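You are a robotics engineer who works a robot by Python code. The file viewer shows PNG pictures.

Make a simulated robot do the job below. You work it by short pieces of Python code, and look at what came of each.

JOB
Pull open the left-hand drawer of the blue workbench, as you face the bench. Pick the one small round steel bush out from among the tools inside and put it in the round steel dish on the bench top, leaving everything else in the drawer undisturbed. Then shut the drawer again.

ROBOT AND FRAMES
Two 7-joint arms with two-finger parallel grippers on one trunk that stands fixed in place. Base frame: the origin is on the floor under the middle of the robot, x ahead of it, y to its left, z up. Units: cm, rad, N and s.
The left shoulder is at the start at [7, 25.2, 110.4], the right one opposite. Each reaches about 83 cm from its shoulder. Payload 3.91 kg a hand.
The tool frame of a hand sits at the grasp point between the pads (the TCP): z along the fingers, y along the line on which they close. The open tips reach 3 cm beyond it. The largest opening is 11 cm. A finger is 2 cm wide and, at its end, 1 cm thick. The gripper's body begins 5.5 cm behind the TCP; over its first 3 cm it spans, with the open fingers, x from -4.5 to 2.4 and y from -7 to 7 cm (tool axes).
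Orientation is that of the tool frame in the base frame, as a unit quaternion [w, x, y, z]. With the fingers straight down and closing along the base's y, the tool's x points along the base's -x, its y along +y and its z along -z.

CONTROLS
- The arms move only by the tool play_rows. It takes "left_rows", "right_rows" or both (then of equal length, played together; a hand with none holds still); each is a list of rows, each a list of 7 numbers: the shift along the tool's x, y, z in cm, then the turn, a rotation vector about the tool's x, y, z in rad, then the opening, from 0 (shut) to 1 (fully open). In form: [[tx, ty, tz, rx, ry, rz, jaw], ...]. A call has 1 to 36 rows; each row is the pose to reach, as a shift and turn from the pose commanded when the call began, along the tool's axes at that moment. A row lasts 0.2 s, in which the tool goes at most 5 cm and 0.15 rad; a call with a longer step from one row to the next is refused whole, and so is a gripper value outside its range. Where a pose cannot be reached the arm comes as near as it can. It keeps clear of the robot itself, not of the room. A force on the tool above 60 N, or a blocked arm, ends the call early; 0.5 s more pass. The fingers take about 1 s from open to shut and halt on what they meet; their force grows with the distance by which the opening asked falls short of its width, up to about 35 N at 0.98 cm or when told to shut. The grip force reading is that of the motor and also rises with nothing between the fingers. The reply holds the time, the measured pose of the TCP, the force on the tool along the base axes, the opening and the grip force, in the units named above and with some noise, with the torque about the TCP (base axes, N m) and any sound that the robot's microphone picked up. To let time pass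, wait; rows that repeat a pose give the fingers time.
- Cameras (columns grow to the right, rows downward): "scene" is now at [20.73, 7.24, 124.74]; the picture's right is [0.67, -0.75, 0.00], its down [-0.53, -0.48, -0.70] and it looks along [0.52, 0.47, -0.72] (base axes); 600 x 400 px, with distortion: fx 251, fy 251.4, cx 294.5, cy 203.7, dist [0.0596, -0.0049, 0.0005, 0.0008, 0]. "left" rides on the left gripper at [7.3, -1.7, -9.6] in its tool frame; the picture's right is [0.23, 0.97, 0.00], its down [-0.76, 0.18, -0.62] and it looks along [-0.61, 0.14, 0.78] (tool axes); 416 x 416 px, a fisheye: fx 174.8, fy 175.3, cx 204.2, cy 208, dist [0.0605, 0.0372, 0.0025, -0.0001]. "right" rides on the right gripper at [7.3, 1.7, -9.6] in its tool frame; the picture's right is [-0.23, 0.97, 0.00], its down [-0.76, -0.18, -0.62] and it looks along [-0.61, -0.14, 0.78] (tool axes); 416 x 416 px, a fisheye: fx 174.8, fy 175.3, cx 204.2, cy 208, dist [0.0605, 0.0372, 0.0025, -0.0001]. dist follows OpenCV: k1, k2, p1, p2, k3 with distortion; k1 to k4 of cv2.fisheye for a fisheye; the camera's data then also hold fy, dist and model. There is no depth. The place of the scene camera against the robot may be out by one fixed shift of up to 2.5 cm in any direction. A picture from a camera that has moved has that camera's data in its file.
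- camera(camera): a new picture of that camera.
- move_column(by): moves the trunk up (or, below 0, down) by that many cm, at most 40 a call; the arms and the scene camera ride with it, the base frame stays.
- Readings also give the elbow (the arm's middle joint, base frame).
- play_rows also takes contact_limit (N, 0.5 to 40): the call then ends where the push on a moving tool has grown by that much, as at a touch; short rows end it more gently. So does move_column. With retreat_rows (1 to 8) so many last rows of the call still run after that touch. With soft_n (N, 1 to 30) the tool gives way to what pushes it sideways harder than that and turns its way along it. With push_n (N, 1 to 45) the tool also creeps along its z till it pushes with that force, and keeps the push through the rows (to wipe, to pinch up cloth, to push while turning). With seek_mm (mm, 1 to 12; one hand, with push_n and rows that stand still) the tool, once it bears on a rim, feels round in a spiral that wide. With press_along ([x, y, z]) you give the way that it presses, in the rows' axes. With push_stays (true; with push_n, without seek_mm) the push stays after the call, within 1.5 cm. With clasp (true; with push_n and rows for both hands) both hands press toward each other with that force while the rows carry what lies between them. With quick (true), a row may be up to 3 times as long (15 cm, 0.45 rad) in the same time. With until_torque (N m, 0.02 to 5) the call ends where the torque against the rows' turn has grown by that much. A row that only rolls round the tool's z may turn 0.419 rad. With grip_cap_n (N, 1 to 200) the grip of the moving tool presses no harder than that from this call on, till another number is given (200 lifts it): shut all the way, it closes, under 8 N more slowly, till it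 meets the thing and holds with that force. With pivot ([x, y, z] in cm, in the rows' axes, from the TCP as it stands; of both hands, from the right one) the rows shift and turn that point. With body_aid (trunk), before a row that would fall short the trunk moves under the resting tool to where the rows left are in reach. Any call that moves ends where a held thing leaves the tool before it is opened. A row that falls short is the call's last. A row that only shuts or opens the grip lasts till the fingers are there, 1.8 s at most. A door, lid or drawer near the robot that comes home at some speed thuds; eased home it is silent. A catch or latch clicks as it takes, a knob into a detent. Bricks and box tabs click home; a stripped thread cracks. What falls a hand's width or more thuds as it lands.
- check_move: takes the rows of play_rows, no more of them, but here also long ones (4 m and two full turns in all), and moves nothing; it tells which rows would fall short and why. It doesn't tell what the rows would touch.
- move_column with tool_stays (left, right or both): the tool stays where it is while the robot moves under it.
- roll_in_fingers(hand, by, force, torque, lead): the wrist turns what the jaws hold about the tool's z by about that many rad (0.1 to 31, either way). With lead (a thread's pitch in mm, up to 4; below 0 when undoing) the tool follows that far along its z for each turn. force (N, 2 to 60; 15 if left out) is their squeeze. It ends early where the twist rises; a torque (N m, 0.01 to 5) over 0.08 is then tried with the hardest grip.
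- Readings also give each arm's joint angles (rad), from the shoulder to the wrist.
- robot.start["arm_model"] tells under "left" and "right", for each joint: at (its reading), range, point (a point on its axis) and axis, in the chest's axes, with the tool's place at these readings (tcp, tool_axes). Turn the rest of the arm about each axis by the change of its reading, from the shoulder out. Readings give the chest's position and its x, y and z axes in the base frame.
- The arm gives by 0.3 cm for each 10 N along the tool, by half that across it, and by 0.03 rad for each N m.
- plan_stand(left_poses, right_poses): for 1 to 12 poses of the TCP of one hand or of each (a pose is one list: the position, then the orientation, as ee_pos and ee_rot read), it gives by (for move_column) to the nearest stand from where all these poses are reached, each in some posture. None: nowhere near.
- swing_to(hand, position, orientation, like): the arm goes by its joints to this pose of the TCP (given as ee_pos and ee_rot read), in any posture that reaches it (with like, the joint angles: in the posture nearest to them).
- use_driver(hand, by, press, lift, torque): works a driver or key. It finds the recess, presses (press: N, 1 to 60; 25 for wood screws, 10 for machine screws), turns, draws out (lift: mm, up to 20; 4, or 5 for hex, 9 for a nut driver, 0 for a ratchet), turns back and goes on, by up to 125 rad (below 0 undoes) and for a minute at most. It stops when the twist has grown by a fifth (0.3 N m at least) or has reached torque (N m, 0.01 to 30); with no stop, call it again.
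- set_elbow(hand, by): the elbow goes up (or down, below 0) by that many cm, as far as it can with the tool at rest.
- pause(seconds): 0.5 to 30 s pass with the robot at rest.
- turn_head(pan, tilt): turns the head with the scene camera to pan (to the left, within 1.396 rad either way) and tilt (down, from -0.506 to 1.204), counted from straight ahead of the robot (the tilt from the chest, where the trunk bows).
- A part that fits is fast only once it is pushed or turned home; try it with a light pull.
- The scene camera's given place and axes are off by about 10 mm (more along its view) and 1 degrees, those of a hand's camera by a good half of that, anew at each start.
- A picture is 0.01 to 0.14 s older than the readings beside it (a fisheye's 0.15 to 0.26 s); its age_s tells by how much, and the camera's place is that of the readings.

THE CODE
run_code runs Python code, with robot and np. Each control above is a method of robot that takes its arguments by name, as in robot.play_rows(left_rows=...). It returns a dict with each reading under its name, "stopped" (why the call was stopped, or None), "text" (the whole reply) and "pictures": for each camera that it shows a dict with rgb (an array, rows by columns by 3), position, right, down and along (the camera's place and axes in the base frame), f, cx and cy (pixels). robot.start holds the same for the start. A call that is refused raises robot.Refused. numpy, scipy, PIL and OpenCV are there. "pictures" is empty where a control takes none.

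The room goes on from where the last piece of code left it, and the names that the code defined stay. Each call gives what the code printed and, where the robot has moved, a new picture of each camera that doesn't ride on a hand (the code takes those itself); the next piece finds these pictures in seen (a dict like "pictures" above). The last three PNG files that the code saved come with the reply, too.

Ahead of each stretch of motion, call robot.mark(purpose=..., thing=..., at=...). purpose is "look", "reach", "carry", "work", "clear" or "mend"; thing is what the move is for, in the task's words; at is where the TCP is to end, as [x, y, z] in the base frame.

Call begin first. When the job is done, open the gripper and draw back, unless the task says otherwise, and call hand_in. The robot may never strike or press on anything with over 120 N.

Request:
begin()

```text
The code runs in /workdir/runs/start0.
clock: 0.0
left_ee_pos: [39.18, 46.84, 110.85]
left_ee_rot: [-0.001, -0.001, 1.0, 0.0]
left_contact_force: [-0.4, -0.5, 0.1]
left_wrist_torque: [0.0, 0.03, 0.02]
left_opening: 11.0
left_finger_force: 0.0
left_joint angles: [0.49, 1.96, 0.323, 1.85, 2.032, -1.726, 0.386]
left_elbow: [10.14, 55.3, 123.72]
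right_ee_pos: [43.05, 1.9, 113.93]
right_ee_rot: [0.0, -0.001, 1.0, -0.001]
right_contact_force: [0.1, 0.8, 0.1]
right_wrist_torque: [0.01, -0.01, -0.04]
right_opening: 10.97
right_finger_force: 0.0
right_joint angles: [2.402, 0.126, -1.258, 1.527, -1.255, 1.92, -1.635]
right_elbow: [38.52, -26.72, 121.65]
trunk travel left (down, up): [-36.8, 14.6]
chest position: [5.38, -0.02, 111.39]
chest axes: [[0.8704, -0.0002, -0.4923], [0.0002, 1.0, 0.0], [0.4923, -0.0001, 0.8704]]
head pan, tilt: [0.73, 0.798]
at 0 s; pictures: scene
```

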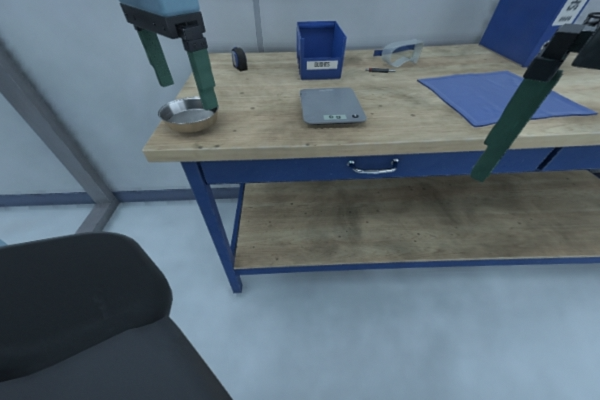

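```python
from PIL import Image
import cv2, json
print({k:v for k,v in robot.start.items() if k not in('pictures','text')})
def save(p,name,scale=2,crop=None):
    im=Image.fromarray(p['rgb'])
    if crop: im=im.crop(crop)
    im=im.resize((int(im.width*scale),int(im.height*scale)),Image.LANCZOS); im.save(name)
P={}
for c in ['scene','left','right']:
    r=robot.camera(camera=c)
    P[c]=r['pictures'][c]
    print(c,{k:v for k,v in P[c].items() if k!='rgb'})
    save(P[c],c+'.png',2.5 if c=='scene' else 2)
```

```text
{'stopped': None, 'clock': 0.0, 'left_ee_pos': [39.18, 46.84, 110.85], 'left_ee_rot': [-0.001, -0.001, 1.0, 0.0], 'left_contact_force': [-0.4, -0.5, 0.1], 'left_wrist_torque': [0.0, 0.03, 0.02], 'left_opening': 11.0, 'left_finger_force': 0.0, 'left_joint angles': [0.49, 1.96, 0.323, 1.85, 2.032, -1.726, 0.386], 'left_elbow': [10.14, 55.3, 123.72], 'right_ee_pos': [43.05, 1.9, 113.93], 'right_ee_rot': [0.0, -0.001, 1.0, -0.001], 'right_contact_force': [0.1, 0.8, 0.1], 'right_wrist_torque': [0.01, -0.01, -0.04], 'right_opening': 10.97, 'right_finger_force': 0.0, 'right_joint angles': [2.402, 0.126, -1.258, 1.527, -1.255, 1.92, -1.635], 'right_elbow': [38.52, -26.72, 121.65], 'trunk travel left (down, up)': [-36.8, 14.6], 'chest position': [5.38, -0.02, 111.39], 'chest axes': [[0.8704, -0.0002, -0.4923], [0.0002, 1.0, 0.0], [0.4923, -0.0001, 0.8704]], 'head pan, tilt': [0.73, 0.798], 'arm_model': {'left': {'at': [0.49009, 1.96018, 0.32271, 1.8497, 2.03104, -1.72596, 0.38554], 'range': [[-1.15192, 2.96706], [-0.40143, 2.56563], [-2.56563, 2.56563], [0.03491, 2.51327], [-2.86234, 2.86234], [-2.00713, 2.00713], [-3.00197, 3.00197]], 'point': [[2.0, 18.2, 0.0], [2.0, 25.2, 0.0], [0.22, 34.44, 3.34], [-1.85, 55.63, 13.26], [5.3, 54.56, 20.57], [20.36, 46.82, 32.81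], [23.07, 46.82, 28.02]], 'axis': [[0.0, -1.0, 0.0], [0.8823, 0.0, 0.4707], [0.1787, -0.9251, -0.3349], [0.6927, 0.36, -0.6249], [-0.7209, 0.3704, -0.5858], [-0.3261, -0.9271, -0.1848], [-0.4927, -0.0001, 0.8702]], 'slides': [False, False, False, False, False, False, False], 'tcp': [29.72, 46.82, 16.27], 'tool_axes': [[-0.8702, -0.0014, -0.4927], [-0.0012, 1.0, -0.0006], [0.4927, 0.0001, -0.8702]]}, 'right': {'at': [2.40122, 0.12654, -1.25838, 1.52629, -1.25419, 1.92039, -1.63485], 'range': [[-1.15192, 2.96706], [-0.40143, 2.56563], [-2.56563, 2.56563], [0.03491, 2.51327], [-2.86234, 2.86234], [-2.00713, 2.00713], [-3.00197, 3.00197]], 'point': [[2.0, -18.2, 0.0], [2.0, -25.2, 0.0], [8.68, -26.46, 7.31], [23.83, -26.57, 25.26], [24.72, -17.86, 30.64], [22.29, 1.73, 37.5], [25.0, 1.73, 32.71]], 'axis': [[0.0, -1.0, 0.0], [0.7383, 0.0, -0.6745], [0.6691, -0.1261, 0.7324], [-0.7287, -0.3049, 0.6132], [-0.1161, 0.9374, 0.3282], [-0.8683, 0.0647, -0.4918], [0.4929, 0.0003, -0.8701]], 'slides': [False, False, False, False, False, False, False], 'tcp': [31.66, 1.73, 20.97], 'tool_axes': [[-0.8701, 0.0006, -0.4929], [0.0004, 1.0, 0.0006], [0.4929, 0.0003, -0.8701]]}}}
scene {'position': array([ 20.73,   7.24, 124.74]), 'right': array([ 0.6667, -0.7453,  0.    ]), 'down': array([-0.5336, -0.4773, -0.6982]), 'along': array([ 0.5204,  0.4655, -0.7159]), 'f': 251.0, 'cx': 294.5, 'cy': 203.7, 'fy': 251.4, 'dist': array([ 0.0596, -0.0049,  0.0005,  0.0008,  0.    ]), 'model': 'radial', 'age_s': 0.04}
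left {'position': array([ 31.83,  45.09, 120.51]), 'right': array([-0.2288,  0.9735,  0.0017]), 'down': array([0.7618, 0.178 , 0.6229]), 'along': array([ 0.6061,  0.1439, -0.7823]), 'f': 174.8, 'cx': 204.2, 'cy': 208.0, 'fy': 175.3, 'dist': array([ 0.0605,  0.0372,  0.0025, -0.0001]), 'model': 'fisheye', 'age_s': 0.195}
right {'position': array([ 35.77,   3.39, 123.49]), 'right': array([2.290e-01, 9.734e-01, 6.000e-04]), 'down': array([ 0.7605, -0.1793,  0.6241]), 'along': array([ 0.6076, -0.1425, -0.7814]), 'f': 174.8, 'cx': 204.2, 'cy': 208.0, 'fy': 175.3, 'dist': array([ 0.0605,  0.0372,  0.0025, -0.0001]), 'model': 'fisheye', 'age_s': 0.244}
at 0 s; pictures: scene.png, left.png, right.png
```

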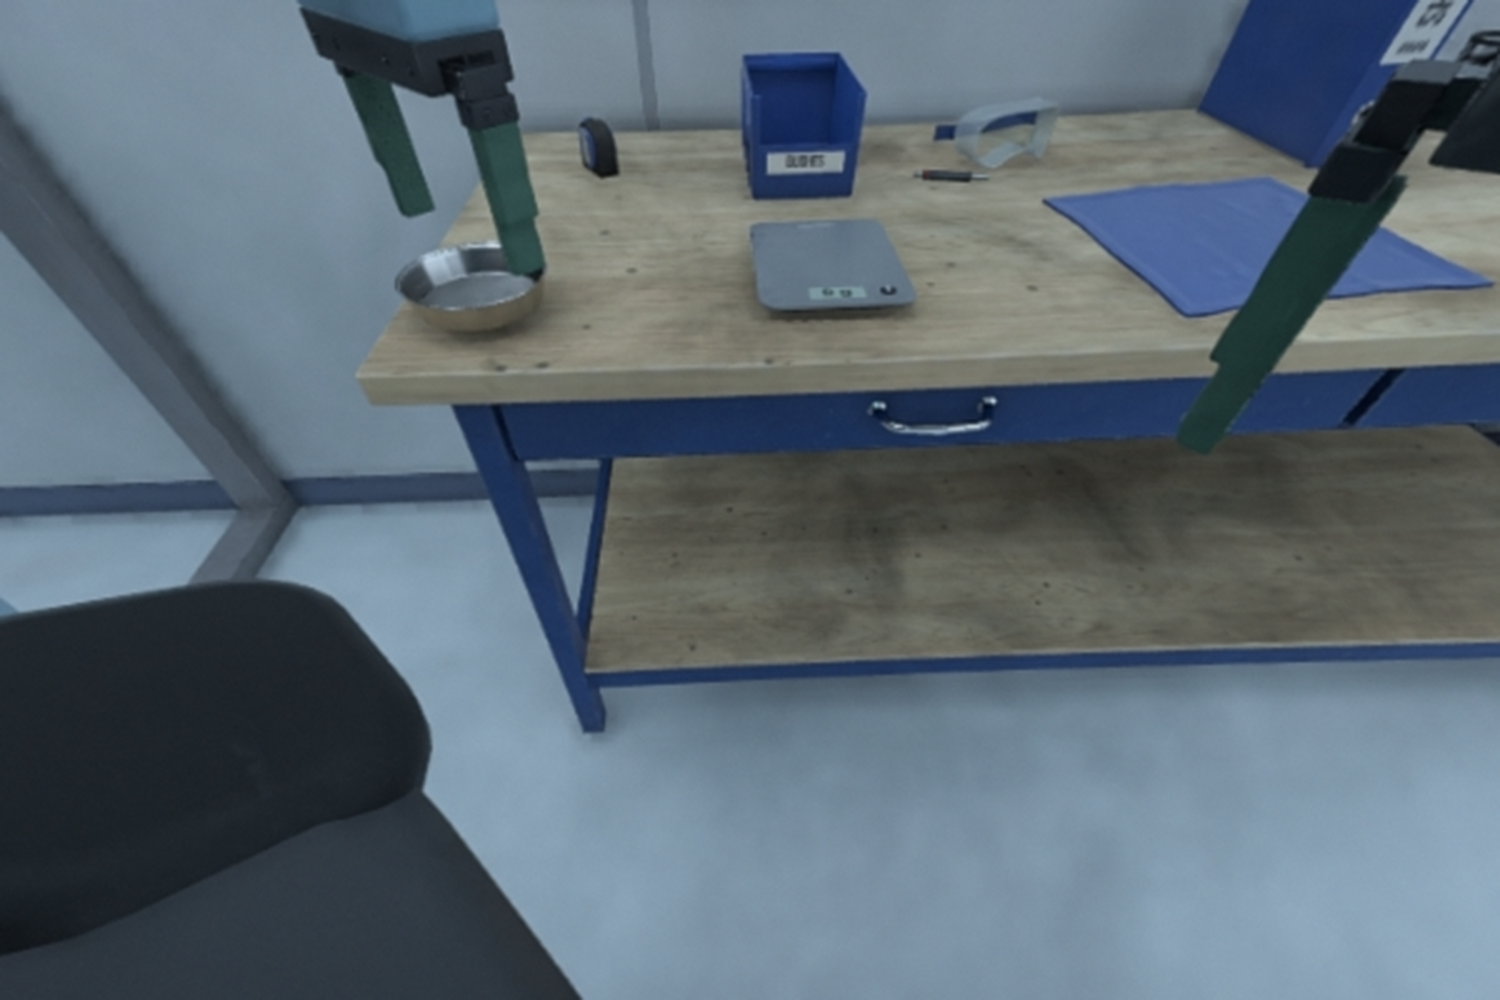

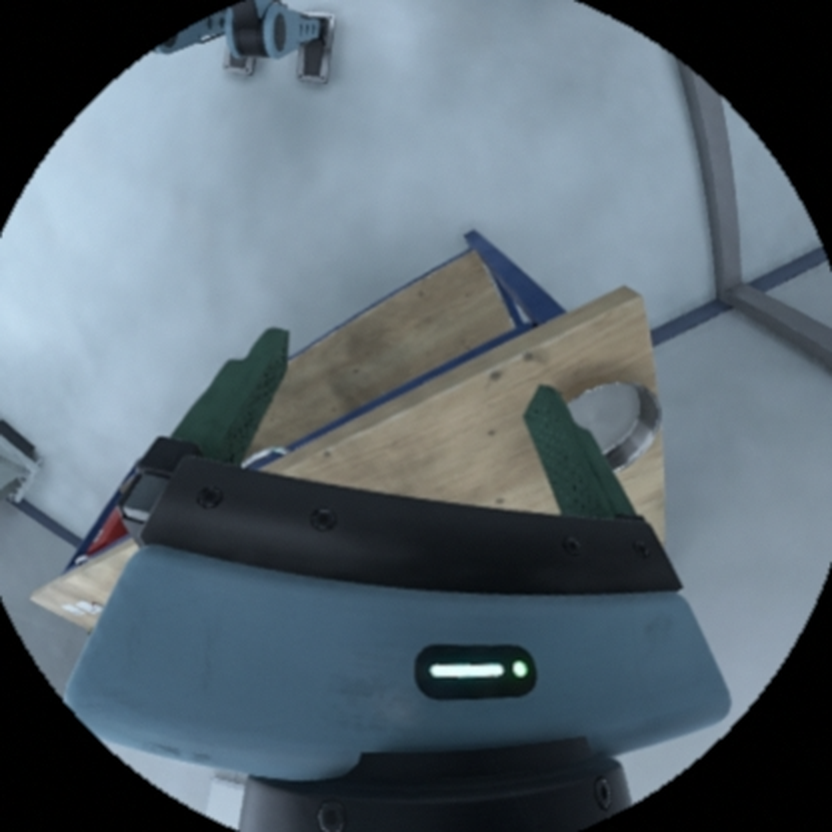

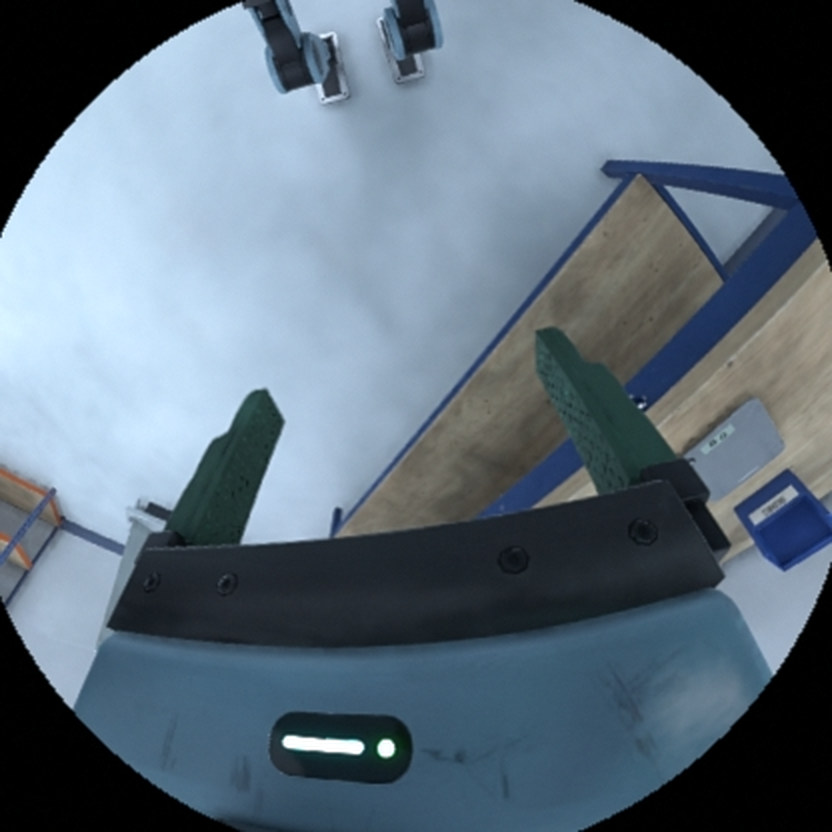

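```python
from scipy.spatial.transform import Rotation as Ro
from scipy.optimize import least_squares
def K(p): return np.array([[p['f'],0,p['cx']],[0,p.get('fy',p['f']),p['cy']],[0,0,1.]])
def Rc(p): return np.array([p['right'],p['down'],p['along']],float).T
def ray(p,u,v):
    pt=np.array([[[u,v]]],float)
    if p['model']=='fisheye': q=cv2.fisheye.undistortPoints(pt,K(p),np.array(p['dist'],float))
    else: q=cv2.undistortPoints(pt,K(p),np.array(p['dist'],float))
    d=Rc(p)@np.array([q[0,0,0],q[0,0,1],1.]); return d/np.linalg.norm(d)
def proj(p,X):
    X=np.atleast_2d(np.array(X,float)); c=(X-p['position'])@Rc(p)
    if p['model']=='fisheye': q,_=cv2.fisheye.projectPoints(c[None],np.zeros(3),np.zeros(3),K(p),np.array(p['dist'],float))
    else: q,_=cv2.projectPoints(c,np.zeros(3),np.zeros(3),K(p),np.array(p['dist'],float))
    return q.reshape(-1,2)
def onz(p,u,v,z):
    d=ray(p,u,v); o=np.array(p['position'],float); return o+d*(z-o[2])/d[2]
def tri(obs):
    A=np.zeros((3,3));b=np.zeros(3);L=[]
    for p,u,v in obs:
        d=ray(p,u,v);o=np.array(p['position'],float);M=np.eye(3)-np.outer(d,d);A+=M;b+=M@o;L.append((M,o))
    X=np.linalg.solve(A,b); return X.round(2),[round(float(np.linalg.norm(M@(X-o))),2) for M,o in L]
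def px(x,y,s,ox=0,oy=0): return ((x+.5)/s-.5+ox,(y+.5)/s-.5+oy)
np.set_printoptions(precision=3,suppress=True)
S,L,R=P['scene'],P['left'],P['right']
print('corner',tri([(S,*px(358,376,2.5)),(L,*px(641,295,2))]))
print('leg',tri([(S,*px(594,730,2.5)),(L,*px(468,234,2)),(R,*px(605,167,2))]))
print('leg on floor',onz(S,*px(594,730,2.5),0),onz(L,*px(468,234,2),0),onz(R,*px(605,167,2),0))
print('knot1',tri([(S,*px(500,368,2.5)),(L,*px(529,356,2))]))
print('knot2',tri([(S,*px(541,366,2.5)),(L,*px(495,375,2))]))
print('knot3',tri([(S,*px(770,361,2.5)),(L,*px(327,454,2)),(R,*px(731,364,2))]))
print('scale disp',tri([(S,*px(837,293,2.5)),(R,*px(718,440,2))]))
print('bin label',tri([(S,*px(805,162,2.5)),(R,*px(775,505,2))]))
save(S,'a.png',8,(320,135,440,195))
save(L,'b.png',8,(100,200,180,250))
save(R,'c.png',8,(270,170,380,260))
```

```text
corner (array([35.54, 70.24, 89.06]), [0.06, 0.06])
leg (array([44.9 , 68.48, -0.02]), [0.21, 1.12, 1.05])
leg on floor [44.824 68.24   0.   ] [46.008 68.68   0.   ] [43.845 68.435  0.   ]
knot1 (array([45.43, 61.18, 89.26]), [0.05, 0.05])
knot2 (array([48.43, 58.46, 89.3 ]), [0.02, 0.02])
knot3 (array([63.58, 41.93, 89.85]), [0.62, 0.23, 0.53])
scale disp (array([73.14, 40.41, 93.92]), [0.09, 0.09])
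bin label (array([90.4 , 58.29, 98.18]), [0.02, 0.02])
at 0 s; pictures: a.png, b.png, c.png
```

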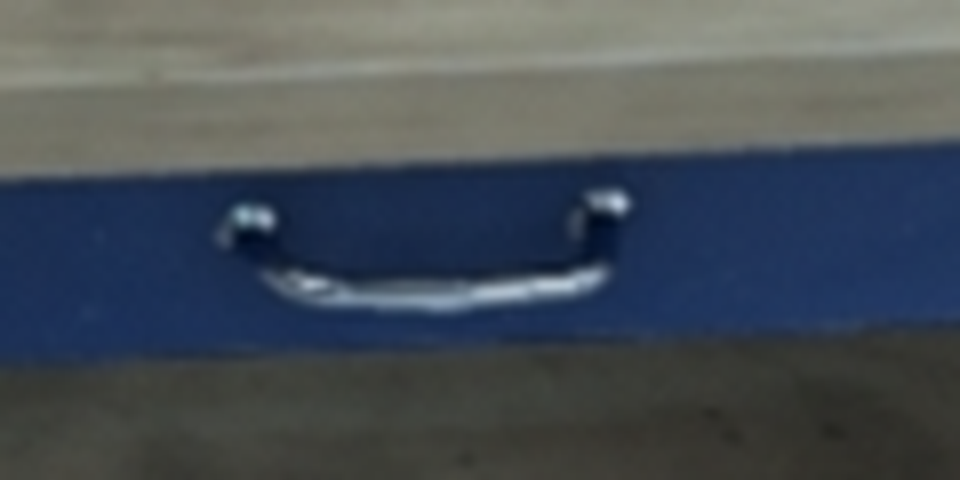

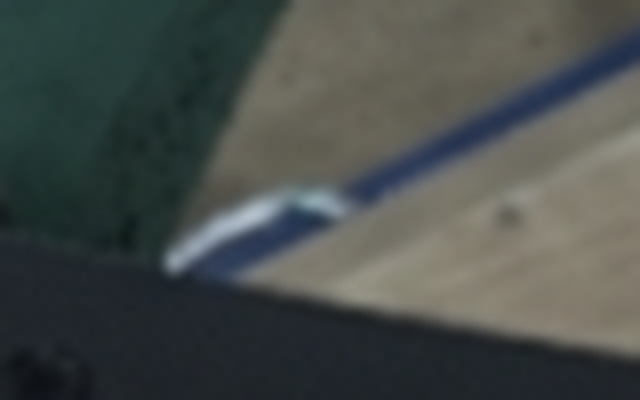

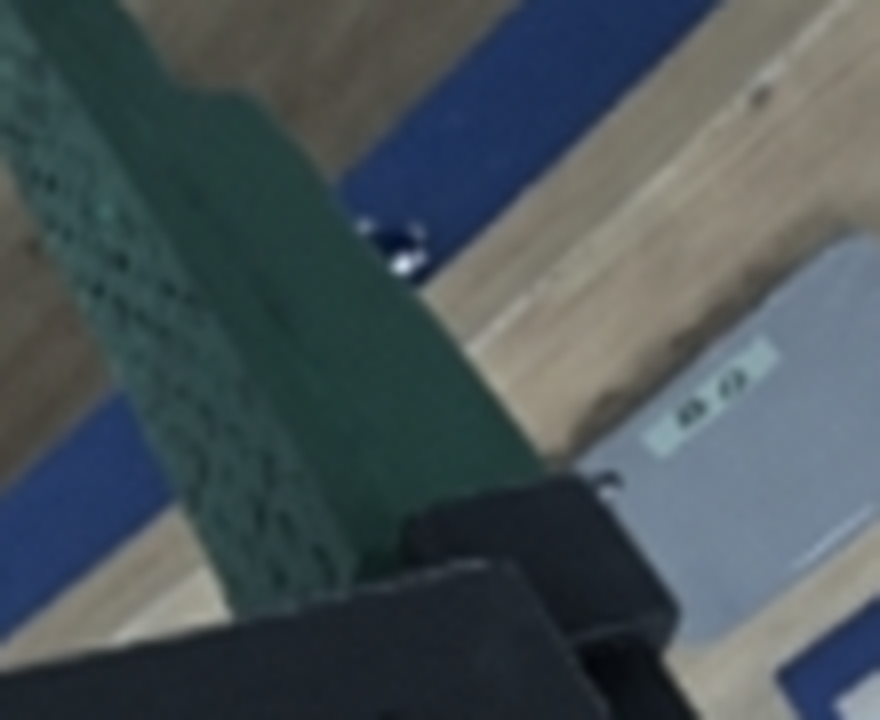

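```python
zt=89.5
e=[onz(S,*px(x,y,2.5),zt) for x,y in [(358,376),(800,364),(1100,352),(1480,334)]]
print(np.array(e)); d=e[-1]-e[0]; print(np.degrees(np.arctan2(d[1],d[0])))
e=[onz(L,*px(x,y,2),zt) for x,y in [(641,295),(360,428),(290,473),(31,599)]]
print(np.array(e)); d=e[2]-e[0]; print(np.degrees(np.arctan2(d[1],d[0])));d=e[3]-e[0]; print(np.degrees(np.arctan2(d[1],d[0])))
e=[onz(R,*px(x,y,8,270,170),zt) for x,y in [(840,0),(470,350),(120,640)]]
print(np.array(e)); d=e[2]-e[0]; print(np.degrees(np.arctan2(d[1],d[0])))
print('left mount',tri([(S,*px(250,225,8,320,135)),(R,*px(400,255,8,270,170))]))
print('left bend',tri([(S,*px(305,290,8,320,135)),(L,*px(295,200,8,100,200))]))
for z in [78,79,80,81,82,83]:
    print(z,[onz(S,*px(x,y,8,320,135),z).round(1) for x,y in [(250,225),(603,210),(440,297)]], onz(L,*px(215,232,8,100,200),z))
# shelf front edge
print('shelf corner',tri([(S,*px(586,672,2.5)),(L,*px(475,251,2)),(R,*px(640,175,2))]))
print('drawer LL',tri([(S,*px(519,459,2.5)),(R,*px(787,212,2))]))
save(S,'a.png',8,(140,80,240,150))
save(L,'b.png',8,(260,170,350,250))
```

```text
[[ 35.411  69.437  89.5  ]
 [ 65.906  39.122  89.5  ]
 [ 87.348  17.702  89.5  ]
 [113.148  -8.181  89.5  ]]
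-44.955913542887465
[[ 35.431  69.916  89.5  ]
 [ 58.828  45.612  89.5  ]
 [ 69.059  37.299  89.5  ]
 [200.483 -94.916  89.5  ]]
-44.12533215913323
-44.961729882231744
[[59.878 44.678 89.5  ]
 [72.537 32.332 89.5  ]
 [85.787 19.431 89.5  ]]
-44.25916560677226
left mount (array([74.12, 33.78, 82.09]), [0.11, 0.11])
left bend (array([75.6 , 31.92, 79.57]), [0.1, 0.1])
78 [array([79.4, 36.5, 78. ]), array([89. , 26.9, 78. ]), array([80.2, 28.8, 78. ])] [80.547 27.44  78.   ]
79 [array([78.1, 35.8, 79. ]), array([87.6, 26.5, 79. ]), array([79. , 28.4, 79. ])] [79.401 27.856 79.   ]
80 [array([76.9, 35.2, 80. ]), array([86.1, 26. , 80. ]), array([77.7, 27.9, 80. ])] [78.255 28.271 80.   ]
81 [array([75.6, 34.6, 81. ]), array([84.7, 25.6, 81. ]), array([76.4, 27.4, 81. ])] [77.109 28.686 81.   ]
82 [array([74.4, 34. , 82. ]), array([83.2, 25.2, 82. ]), array([75.1, 27. , 82. ])] [75.963 29.101 82.   ]
83 [array([73.1, 33.3, 83. ]), array([81.7, 24.8, 83. ]), array([73.9, 26.5, 83. ])] [74.817 29.516 83.   ]
shelf corner (array([46.27, 67.17, 22.85]), [0.46, 1.01, 1.05])
drawer LL (array([47.71, 68.77, 70.92]), [0.39, 0.39])
at 0 s; pictures: a.png, b.png
```

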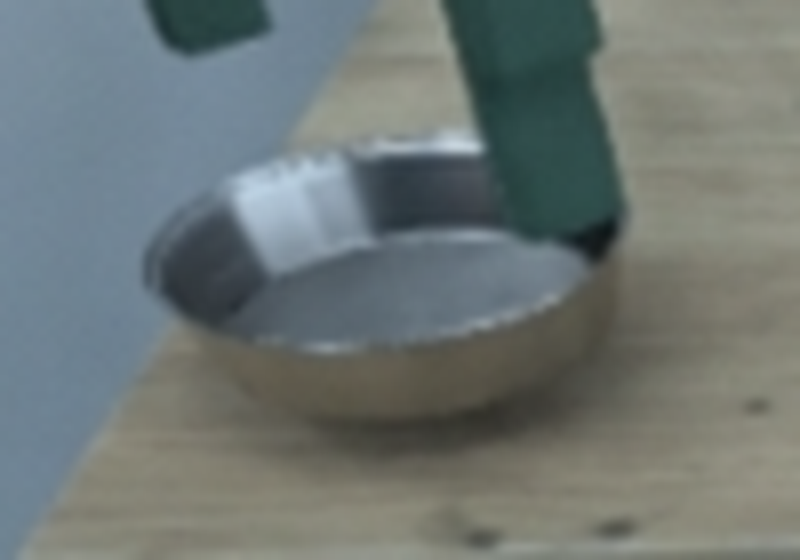

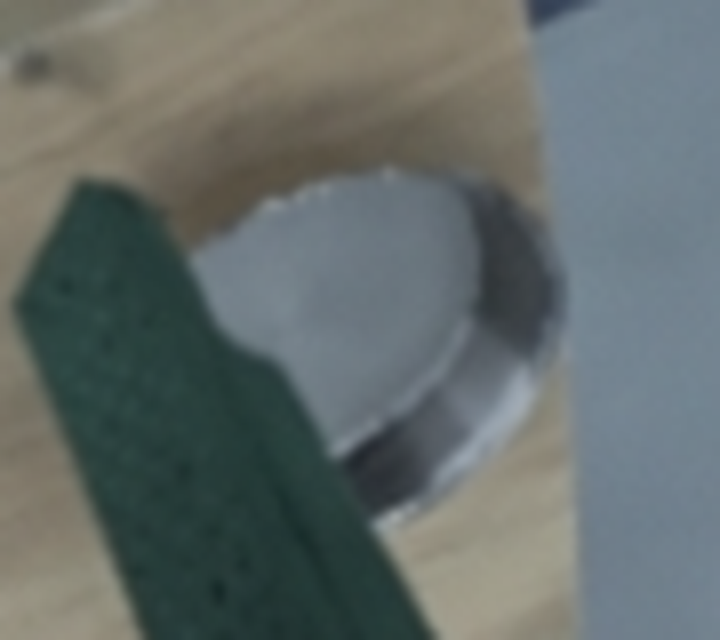

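```python
n=np.array([1,1,0])/np.sqrt(2); t=np.array([-1,1,0])/np.sqrt(2); up=np.array([0,0,1.])
def B(nn,tt,z): return nn*n+tt*t+z*up
def toB(X): X=np.array(X,float); return np.array([X@n,X@t,X[2]])
def q2R(q): return Ro.from_quat([q[1],q[2],q[3],q[0]]).as_matrix()
def R2q(M): q=Ro.from_matrix(M).as_quat(); return [float(q[3]),float(q[0]),float(q[1]),float(q[2])]
def Rzy(z,y):
    z=np.array(z,float);z/=np.linalg.norm(z);y=np.array(y,float);y=y-z*(y@z);y/=np.linalg.norm(y);return np.array([np.cross(y,z),y,z]).T
def Rh(tilt,sgn,yaw=0):
    a=np.radians(tilt);b=np.radians(45+yaw);h=np.array([np.cos(b),np.sin(b),0])
    return Rzy(h*np.cos(a)-up*np.sin(a),sgn*up)
def pose(p,M): return [float(x) for x in p]+R2q(M)
def rel(p0,M0,p,M,jaw): return [float(x) for x in M0.T@(np.array(p)-p0)]+[float(x) for x in Ro.from_matrix(M0.T@M).as_rotvec()]+[float(jaw)]
def onn(p,u,v,nn):
    d=ray(p,u,v); o=np.array(p['position'],float); return o+d*(nn-o@n)/(d@n)
for nm,xy,nn in [('top lower edge',(800,393),74.3),('drawer TL',(502,406),78.5),('drawer LL',(519,459),78.5),('drawer LR',(1342,427),78.5),('drawer TR',(1388,371),78.5)]:
    print(nm,toB(onn(S,*px(*xy,2.5),nn)))
H=B(74.3,-35.5,80.5);print(H)
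st=robot.start
for hand in ['left','right']:
  p0=np.array(st[hand+'_ee_pos']);M0=q2R(st[hand+'_ee_rot'])
  for tilt in [0,15,30]:
    for sgn in [1,-1]:
        M=Rh(tilt,sgn)
        ps=[pose(H-n*k,M) for k in [0,10,20,30,35]]
        r=robot.plan_stand(**{hand+'_poses':ps})
        print(hand,tilt,sgn,r['text'])
        if hand=='left':
            r=robot.check_move(**{hand+'_rows':[rel(p0,M0,H-n*k,M,.5) for k in [12,0,10,20,25,30,35]]})
            print('    ',r['text'])
```

```text
top lower edge [ 74.3   -19.206  85.964]
drawer TL [78.5   13.342 82.454]
drawer LL [78.5   13.42  74.697]
drawer LR [ 78.5   -86.166  74.683]
drawer TR [ 78.5   -85.623  82.554]
[77.64  27.436 80.5  ]
left 0 1 by: -10.0
     left hand would fall short: row 1, 2, 3, 4, 5, 6, 7 (row 1: joint 1, 2 at its end (1 is at the shoulder); short by 16.4 cm and 0.559 rad; another posture of the arm reaches the last pose; with body_aid the robot looks for a place from which the rows are in reach)
left 0 -1 by: None
     left hand would fall short: row 1, 2, 3, 4, 5, 6, 7 (row 1: joint 1, 7 at its end (1 is at the shoulder); short by 15.0 cm and 0.768 rad; no clear posture reaches the last pose from here; it does with the tool turned by [0.14, -0.14, -0.192] rad about the base axes; with body_aid the robot looks for a place from which the rows are in reach)
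left 15 1 by: -10.0
     left hand would fall short: row 1, 2, 3, 4, 5, 6, 7 (row 1: joint 1, 2 at its end (1 is at the shoulder); short by 14.7 cm and 0.419 rad; another posture of the arm reaches the last pose; with body_aid the robot looks for a place from which the rows are in reach)
left 15 -1 by: None
     left hand would fall short: row 1, 2, 3, 4, 5, 6, 7 (row 1: joint 1, 7 at its end (1 is at the shoulder); short by 13.8 cm and 0.681 rad; the last pose is in reach with the trunk moved by 5.0 cm; with body_aid the robot looks for a place from which the rows are in reach)
left 30 1 by: None
     left hand would fall short: row 1, 2, 3, 4, 5, 6, 7 (row 1: joint 1, 2 at its end (1 is at the shoulder); short by 13.1 cm and 0.314 rad; another posture of the arm reaches the last pose; with body_aid the robot looks for a place from which the rows are in reach)
left 30 -1 by: None
     left hand would fall short: row 1, 2, 3, 4, 5, 6, 7 (row 1: joint 1, 7 at its end (1 is at the shoulder); short by 12.1 cm and 0.593 rad; another posture of the arm reaches the last pose; with body_aid the robot looks for a place from which the rows are in reach)
right 0 1 by: None
right 0 -1 by: None
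right 15 1 by: None
right 15 -1 by: None
right 30 1 by: None
right 30 -1 by: None
at 0 s; pictures: scene
```

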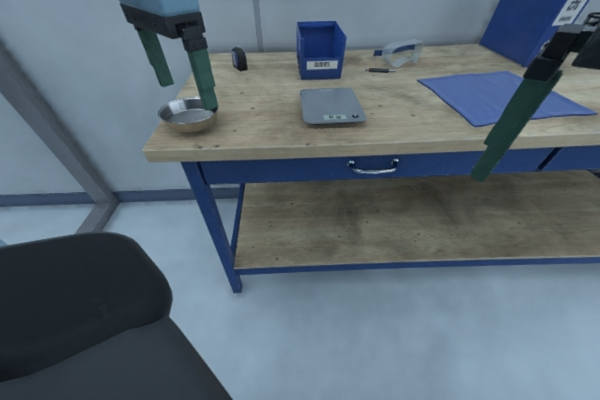

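```python
AM=st['arm_model']
def rot(a,th):
    Kx=np.array([[0,-a[2],a[1]],[a[2],0,-a[0]],[-a[1],a[0],0]]);return np.eye(3)+np.sin(th)*Kx+(1-np.cos(th))*Kx@Kx
ARM={h:dict(at=np.array(AM[h]['at']),rng=np.array(AM[h]['range']),pt=np.array(AM[h]['point']),ax=np.array([np.array(a)/np.linalg.norm(a) for a in AM[h]['axis']]),tcp=np.array(AM[h]['tcp']),T=Ro.from_matrix(np.array(AM[h]['tool_axes']).T).as_matrix()) for h in AM}
def chest(r): return np.array(r['chest position']),Ro.from_matrix(np.array(r['chest axes']).T).as_matrix()
def fk(h,q,ch,full=False):
    a=ARM[h];M=ch[1].copy();o=ch[0].copy();pts=[];axs=[]
    for i in range(7):
        Ri=rot(a['ax'][i],q[i]-a['at'][i]);pts.append(o+M@a['pt'][i]);axs.append(M@a['ax'][i])
        o=o+M@(a['pt'][i]-Ri@a['pt'][i]);M=M@Ri
    if full: return o+M@a['tcp'],M@a['T'],np.array(pts),np.array(axs)
    return o+M@a['tcp'],M@a['T']
ch0=chest(st)
print(fk('left',st['left_joint angles'],ch0,True))
def ik(h,p,M,q0,ch,it=60,w=0.0):
    a=ARM[h];q=np.array(q0,float)
    for k in range(it):
        pp,MM,pts,axs=fk(h,q,ch,True)
        e=np.r_[(p-pp)/30,Ro.from_matrix(M@MM.T).as_rotvec()]
        if np.linalg.norm(e)<1e-4: break
        J=np.vstack([np.cross(axs,pp-pts).T/30,axs.T])
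        free=np.ones(7,bool)
        for _ in range(3):
            Jf=J*free;dq=Jf.T@np.linalg.solve(Jf@Jf.T+1e-3*np.eye(6),e)
            bad=((q<=a['rng'][:,0]+1e-6)&(dq<0))|((q>=a['rng'][:,1]-1e-6)&(dq>0))
            if not bad.any(): break
            free&=~bad
        m=np.abs(dq).max()
        if m>.4:dq*=.4/m
        q=np.clip(q+dq,a['rng'][:,0],a['rng'][:,1])
    return q,np.linalg.norm(e)
def marg(h,q): a=ARM[h]['rng'];return np.minimum(q-a[:,0],a[:,1]-q).min()
rng=np.random.default_rng(0)
def sols(h,p,M,ch,N=30):
    a=ARM[h]['rng'];out=[]
    for i in range(N):
        q,e=ik(h,p,M,rng.uniform(a[:,0],a[:,1]),ch)
        if e<1e-3: out.append(q)
    return sorted(out,key=lambda q:-marg(h,q))
import time;t0=time.time()
for dz in [0,-10]:
  ch=(ch0[0]+up*dz,ch0[1])
  for tilt,yaw in [(0,0),(20,0),(20,-20)]:
    for sgn in [1,-1]:
      print('dz',dz,'tilt',tilt,'yaw',yaw,'sgn',sgn)
      for k in [0,15,30]:
        s=sols('left',H-n*k,Rh(tilt,sgn,yaw),ch,20)
        if s: print('   ',k,len(s),s[0].round(2),round(marg('left',s[0]),2),fk('left',s[0],ch,True)[2][3].round(0))
        else: print('   ',k,None)
print(time.time()-t0)
```

```text
(array([ 39.26 ,  46.767, 110.918]), array([[-1.   , -0.001,  0.   ],
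       [-0.001,  1.   , -0.001],
       [-0.   , -0.001, -1.   ]]), array([[  7.125,  18.18 , 110.405],
       [  7.126,  25.18 , 110.405],
       [  7.223,  34.42 , 114.187],
       [ 10.31 ,  55.611, 123.837],
       [ 20.132,  54.536, 126.681],
       [ 39.261,  46.785, 129.923],
       [ 39.26 ,  46.78 , 124.419]]), array([[-0.   , -1.   ,  0.   ],
       [ 1.   , -0.   , -0.025],
       [-0.01 , -0.925, -0.379],
       [ 0.296,  0.36 , -0.885],
       [-0.916,  0.371, -0.155],
       [-0.375, -0.927,  0.001],
       [-0.   ,  0.001,  1.   ]]))
dz 0 tilt 0 yaw 0 sgn 1
    0 None
    15 4 [ 1.29  0.04 -1.09  0.97 -0.87 -1.59  0.16] 0.41 [31. 24. 88.]
    30 8 [ 1.13 -0.11 -1.16  1.16 -1.04 -1.86  0.04] 0.15 [27. 19. 84.]
dz 0 tilt 0 yaw 0 sgn -1
    0 None
    15 10 [ 1.12 -0.1  -0.67  0.97  1.86  1.39  0.05] 0.3 [28. 20. 85.]
    30 7 [ 1.06 -0.14 -1.03  1.16  1.96  1.78  0.  ] 0.23 [25. 18. 83.]
dz 0 tilt 20 yaw 0 sgn 1
    0 11 [ 1.46 -0.07 -0.38  0.54 -0.96 -1.04 -0.08] 0.33 [36. 22. 93.]
    15 8 [ 1.42  0.14 -1.21  1.16 -0.34 -1.68  0.1 ] 0.33 [34. 27. 91.]
    30 9 [ 0.98 -0.21 -0.8   1.35 -1.05 -1.71 -0.2 ] 0.19 [23. 16. 83.]
dz 0 tilt 20 yaw 0 sgn -1
    0 12 [ 1.44 -0.13 -0.14  0.54  1.96  0.98 -0.12] 0.27 [35. 20. 93.]
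    15 9 [ 2.04  0.01 -2.35  1.17 -2.38  1.53  0.77] 0.21 [ 40.  23. 107.]
    30 6 [ 2.04 -0.19 -2.31  1.35 -2.24  1.81  0.95] 0.2 [ 39.  17. 107.]
dz 0 tilt 20 yaw -20 sgn 1
    0 9 [ 1.58  0.37 -1.34  0.97 -0.15 -1.    0.06] 0.77 [35. 34. 95.]
    15 11 [ 1.26  0.29 -1.06  1.44 -0.43 -1.38 -0.13] 0.63 [30. 32. 87.]
    30 10 [ 0.96  0.03 -0.95  1.62 -0.81 -1.55 -0.31] 0.43 [23. 24. 81.]
dz 0 tilt 20 yaw -20 sgn -1
    0 9 [ 1.95  0.29 -2.21  0.97  0.32 -0.96 -2.61] 0.35 [ 39.  32. 104.]
    15 4 [ 2.03  0.22 -2.26  1.44 -2.78  1.41  0.69] 0.09 [ 40.  30. 107.]
    30 9 [ 0.88 -0.04 -0.84  1.62  2.23  1.47 -0.38] 0.36 [21. 22. 80.]
dz -10 tilt 0 yaw 0 sgn 1
    0 9 [ 1.98  0.12 -2.22  0.78  0.32 -1.4   0.54] 0.35 [40. 27. 95.]
    15 13 [ 1.35  0.11 -1.03  1.27 -0.84 -1.69 -0.11] 0.32 [33. 26. 79.]
    30 11 [ 1.08 -0.16 -0.93  1.43 -1.27 -1.78 -0.32] 0.23 [26. 18. 74.]
dz -10 tilt 0 yaw 0 sgn -1
    0 7 [ 1.38 -0.09 -0.28  0.78  1.77  1.05 -0.08] 0.32 [34. 21. 81.]
    15 10 [ 1.34  0.1  -1.    1.27  2.28  1.67 -0.13] 0.33 [33. 26. 79.]
    30 12 [ 0.96 -0.26 -0.76  1.43  1.69  1.62 -0.35] 0.14 [23. 15. 73.]
dz -10 tilt 20 yaw 0 sgn 1
    0 10 [ 1.6   0.17 -0.92  0.89 -0.34 -1.36 -0.17] 0.57 [37. 28. 86.]
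    15 10 [ 1.23 -0.07 -0.59  1.37 -0.84 -1.6  -0.44] 0.34 [31. 21. 77.]
    30 9 [ 1.08 -0.23 -0.78  1.54 -1.04 -1.85 -0.45] 0.16 [26. 15. 75.]
dz -10 tilt 20 yaw 0 sgn -1
    0 13 [ 1.5   0.07 -0.6   0.9   2.53  1.29 -0.3 ] 0.33 [36. 26. 84.]
    15 11 [ 2.11  0.18 -2.04  1.37  0.61 -1.73 -2.59] 0.28 [ 40.  28. 100.]
    30 11 [ 2.35 -0.19 -2.3   1.54 -2.02  1.78  0.95] 0.21 [ 39.  17. 107.]
dz -10 tilt 20 yaw -20 sgn 1
    0 7 [ 1.72  0.47 -1.34  1.2   0.03 -1.15 -0.09] 0.86 [36. 38. 90.]
    15 8 [ 1.15  0.11 -0.63  1.62 -0.57 -1.4  -0.6 ] 0.51 [29. 27. 75.]
    30 8 [ 0.87 -0.22 -0.66  1.8  -0.99 -1.48 -0.74] 0.18 [20. 16. 71.]
dz -10 tilt 20 yaw -20 sgn -1
    0 9 [ 1.27 -0.15  0.06  1.2  -0.72 -0.84  2.13] 0.25 [32. 20. 78.]
    15 9 [ 1.03 -0.11 -0.37  1.63  2.38  1.23 -0.82] 0.29 [26. 20. 73.]
    30 9 [ 2.07  0.15 -1.96  1.8  -2.7   1.9   0.57] 0.1 [40. 27. 99.]
7.359333515167236
at 0 s; pictures: none, as the robot has not moved
```

```python
def Rg(tilt,yaw):
    return Rh(tilt,1,0)@Ro.from_rotvec([0,np.radians(yaw),0]).as_matrix()
qs=np.array(st['left_joint angles'])
for tilt,yaw in [(20,-10),(20,-15),(15,-15),(25,-15)]:
    M=Rg(tilt,yaw)
    pre=H-M[:,2]*11
    print(tilt,yaw,M[:,2],toB(pre),robot.plan_stand(left_poses=[pose(pre,M)]+[pose(H-n*k,M) for k in [-1.5,10,20,30,34]])['text'])
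    s=sols('left',pre,M,ch0,60)
    s=[q for q in s if q[5]<0 and q[1]<1.57]
    s=sorted(s,key=lambda q:q[2])
    for q in s[::max(1,len(s)//6)]:
        path=[fk('left',qs+(q-qs)*u,ch0,True) for u in np.linspace(0,1,21)]
        tips=np.array([[toB(p[0]+p[1]@np.array([0,sy*6.5,3])) for sy in(-1,1)] for p in path]).reshape(-1,3)
        clr=np.hypot(np.maximum(74.3-tips[:,0],0),np.maximum(tips[:,2]-90,0)).min()
        print('  ',q.round(2),round(marg('left',q),2),'elbow',path[-1][2][3].round(0),'clr',round(clr,1),'max n',tips[:,0].max().round(1))
```

```text
20 -10 [ 0.777  0.532 -0.337] [ 64.12  -33.59   84.205] by: -10.0
   [ 2.25  0.1  -2.56  1.39  0.72 -1.3   0.92] 0.0 elbow [ 40.  27. 113.] clr 5.2 max n 69.1
   [ 1.57  0.39 -1.38  1.39 -0.13 -1.54  0.16] 0.47 elbow [35. 35. 95.] clr 0.0 max n 78.7
   [ 1.35  0.32 -1.03  1.39 -0.37 -1.48 -0.06] 0.52 elbow [32. 33. 90.] clr 0.0 max n 81.2
   [ 1.26  0.25 -0.85  1.39 -0.5  -1.43 -0.18] 0.57 elbow [31. 31. 88.] clr 0.0 max n 82.2
   [ 1.07  0.01 -0.44  1.39 -0.81 -1.23 -0.44] 0.41 elbow [27. 24. 84.] clr 0.0 max n 84.7
   [ 1.   -0.35  0.03  1.39 -1.14 -0.9  -0.7 ] 0.05 elbow [24. 14. 84.] clr 0.0 max n 87.6
   [ 1.   -0.38  0.06  1.39 -1.16 -0.88 -0.71] 0.02 elbow [24. 13. 84.] clr 0.0 max n 87.9
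   [ 1.   -0.39  0.08  1.39 -1.17 -0.86 -0.72] 0.01 elbow [24. 13. 85.] clr 0.0 max n 88.0
20 -15 [ 0.825  0.459 -0.33 ] [ 64.316 -32.653  84.134] by: -10.0
   [ 2.14  0.31 -2.31  1.48  0.42 -1.38  0.78] 0.26 elbow [ 40.  33. 110.] clr 4.4 max n 69.9
   [ 1.61  0.48 -1.47  1.48 -0.09 -1.48  0.23] 0.53 elbow [35. 38. 96.] clr 0.0 max n 78.7
   [ 1.25  0.35 -0.92  1.49 -0.42 -1.38 -0.14] 0.63 elbow [30. 34. 88.] clr 0.0 max n 82.1
   [ 1.13  0.24 -0.69  1.48 -0.56 -1.3  -0.3 ] 0.64 elbow [28. 31. 85.] clr 0.0 max n 83.2
   [ 0.97 -0.09 -0.24  1.48 -0.85 -1.04 -0.62] 0.31 elbow [24. 21. 82.] clr 0.0 max n 85.4
   [ 0.94 -0.32  0.03  1.48 -0.99 -0.84 -0.81] 0.08 elbow [23. 15. 83.] clr 0.0 max n 87.0
   [ 0.95 -0.4   0.12  1.48 -1.03 -0.77 -0.87] 0.0 elbow [23. 13. 84.] clr 0.0 max n 87.6
15 -15 [ 0.843  0.477 -0.25 ] [ 64.037 -32.653  83.25 ] by: -10.0
   [ 2.12  0.26 -2.38  1.45  0.39 -1.43  0.85] 0.19 elbow [ 40.  32. 109.] clr 4.8 max n 69.5
   [ 1.98  0.36 -2.13  1.45  0.21 -1.48  0.67] 0.43 elbow [ 39.  35. 106.] clr 2.2 max n 72.1
   [ 1.26  0.36 -1.    1.45 -0.51 -1.37 -0.05] 0.63 elbow [30. 35. 88.] clr 0.0 max n 82.2
   [ 1.06  0.17 -0.62  1.45 -0.75 -1.2  -0.3 ] 0.57 elbow [26. 29. 83.] clr 0.0 max n 84.2
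   [ 0.94 -0.08 -0.27  1.45 -0.96 -0.98 -0.52] 0.32 elbow [23. 22. 81.] clr 0.0 max n 86.0
   [ 0.91 -0.4   0.11  1.45 -1.18 -0.68 -0.74] 0.01 elbow [22. 13. 83.] clr 0.0 max n 88.3
   [ 0.92 -0.4   0.12  1.45 -1.18 -0.67 -0.75] 0.0 elbow [22. 12. 83.] clr 0.0 max n 88.3
25 -15 [ 0.802  0.436 -0.408] [ 64.67  -32.653  84.99 ] by: -10.0
   [ 2.32  0.19 -2.56  1.5   0.66 -1.19  0.94] 0.0 elbow [ 40.  30. 116.] clr 4.3 max n 70.0
   [ 1.66  0.5  -1.48  1.51  0.05 -1.46  0.22] 0.55 elbow [35. 39. 98.] clr 0.0 max n 78.2
   [ 1.41  0.44 -1.1   1.51 -0.17 -1.44 -0.03] 0.56 elbow [32. 37. 92.] clr 0.0 max n 80.6
   [ 1.22  0.3  -0.76  1.51 -0.38 -1.38 -0.27] 0.63 elbow [30. 33. 87.] clr 0.0 max n 82.2
   [ 1.08  0.12 -0.48  1.51 -0.57 -1.27 -0.49] 0.52 elbow [27. 28. 84.] clr 0.0 max n 83.5
   [ 0.98 -0.31  0.03  1.5  -0.87 -0.95 -0.88] 0.09 elbow [24. 15. 83.] clr 0.0 max n 86.4
   [ 0.99 -0.38  0.11  1.51 -0.91 -0.89 -0.94] 0.02 elbow [24. 13. 84.] clr 0.0 max n 86.9
at 0 s; pictures: scene
```

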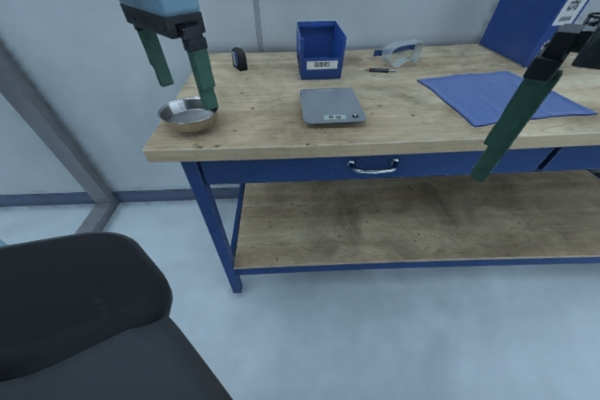

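```python
for tilt,yaw in [(20,-10),(20,-20),(10,-15),(30,-15)]:
    M=Rg(tilt,yaw)
    print(tilt,yaw,[(k,robot.plan_stand(left_poses=[pose(H-n*k,M)])['by']) for k in [-1.5,0,10,20,25,30,34]])
p0=np.array(st['left_ee_pos']);M0=q2R(st['left_ee_rot'])
M=Rg(20,-15);pre=H-M[:,2]*11
for qg in [[2.14,0.31,-2.31,1.48,0.42,-1.38,0.78],[1.61,0.48,-1.47,1.48,-0.09,-1.48,0.23],[1.13,0.24,-0.69,1.48,-0.56,-1.3,-0.3]]:
    qg=np.array(qg)
    for u in [.2,.4,.6,.8]:
        pp,MM=fk('left',qs+(qg-qs)*u,ch0); print('   ',u,pp.round(1),toB(pp).round(1),MM[:,2].round(2),MM[:,0].round(2))
    for us in [[.3],[.25,.5]]:
        rows=[rel(p0,M0,*fk('left',qs+(qg-qs)*u,ch0),1) for u in us]+[rel(p0,M0,p,M,.5) for p in [pre,H,H-10*n,H-20*n,H-25*n,H-30*n]]
        r=robot.check_move(left_rows=rows);print(us,r['text'])
print(r.keys())
```

```text
20 -10 [(-1.5, -30.0), (0, -30.0), (10, -10.0), (20, -10.0), (25, 0.0), (30, 0.0), (34, 0.0)]
20 -20 [(-1.5, -20.0), (0, -20.0), (10, -10.0), (20, 0.0), (25, 0.0), (30, 0.0), (34, 0.0)]
10 -15 [(-1.5, -30.0), (0, -20.0), (10, -10.0), (20, -10.0), (25, 0.0), (30, 0.0), (34, 0.0)]
30 -15 [(-1.5, -30.0), (0, -30.0), (10, -10.0), (20, 0.0), (25, 0.0), (30, 0.0), (34, 0.0)]
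    0.2 [39.9 54.3 96.6] [66.6 10.2 96.6] [-0.01 -0.06 -1.  ] [-0.96 -0.26  0.03]
    0.4 [44.1 49.8 82. ] [66.4  4.  82. ] [-0.07 -0.02 -1.  ] [-0.97 -0.23  0.08]
    0.6 [50.9 39.3 74.2] [63.8 -8.3 74.2] [-0.    0.2  -0.98] [-1.    0.03  0.01]
    0.8 [59.4 29.6 74.8] [ 62.9 -21.1  74.8] [ 0.36  0.47 -0.81] [-0.88  0.45 -0.13]
[0.3] left hand would fall short: row 2, 3, 4, 5, 6, 7 (row 2: joint 1, 2 at its end (1 is at the shoulder); short by 5.9 cm and 0.244 rad; another posture of the arm reaches the last pose; with body_aid the robot looks for a place from which the rows are in reach)
[0.25, 0.5] left hand would fall short: row 3, 4, 5, 6, 7, 8 (row 3: joint 1, 2 at its end (1 is at the shoulder); short by 7.3 cm and 0.349 rad; another posture of the arm reaches the last pose; with body_aid the robot looks for a place from which the rows are in reach)
    0.2 [40.8 56.6 99.7] [68.9 11.2 99.7] [ 0.05  0.08 -1.  ] [-0.99 -0.16 -0.06]
    0.4 [44.4 58.  87.1] [72.4  9.6 87.1] [ 0.04  0.2  -0.98] [-0.99 -0.12 -0.07]
    0.6 [51.5 51.7 78.6] [73.   0.1 78.6] [ 0.13  0.39 -0.91] [-0.99  0.11 -0.09]
    0.8 [61.1 39.7 77.5] [ 71.2 -15.1  77.5] [ 0.42  0.54 -0.73] [-0.86  0.49 -0.14]
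[0.3] left hand would fall short: row 2, 3, 4, 5, 6, 7 (row 2: joint 1, 2 at its end (1 is at the shoulder); short by 5.7 cm and 0.192 rad; another posture of the arm reaches the last pose; with body_aid the robot looks for a place from which the rows are in reach)
[0.25, 0.5] left hand would fall short: row 3, 4, 5, 6, 7, 8 (row 3: joint 1, 2 at its end (1 is at the shoulder); short by 6.4 cm and 0.209 rad; another posture of the arm reaches the last pose; with body_aid the robot looks for a place from which the rows are in reach)
    0.2 [ 43.   57.1 100.6] [ 70.8  10.  100.6] [ 0.16  0.11 -0.98] [-0.98 -0.04 -0.17]
    0.4 [47.3 60.2 88.6] [76.   9.1 88.6] [ 0.24  0.27 -0.93] [-0.97  0.05 -0.23]
    0.6 [53.9 55.  79.2] [76.9  0.8 79.2] [ 0.34  0.41 -0.85] [-0.93  0.28 -0.23]
    0.8 [62.2 41.9 76.8] [ 73.6 -14.3  76.8] [ 0.54  0.51 -0.67] [-0.78  0.59 -0.19]
[0.3] left hand would fall short: row 2, 3, 4, 5, 6, 7 (row 2: joint 1, 2 at its end (1 is at the shoulder); short by 5.3 cm and 0.157 rad; another posture of the arm reaches the last pose; with body_aid the robot looks for a place from which the rows are in reach)
[0.25, 0.5] left hand would fall short: row 3, 4, 5, 6, 7, 8 (row 3: joint 1, 2 at its end (1 is at the shoulder); short by 6.0 cm and 0.157 rad; another posture of the arm reaches the last pose; with body_aid the robot looks for a place from which the rows are in reach)
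dict_keys(['stopped', 'text', 'left hand would fall short', 'pictures'])
at 0 s; pictures: scene
```

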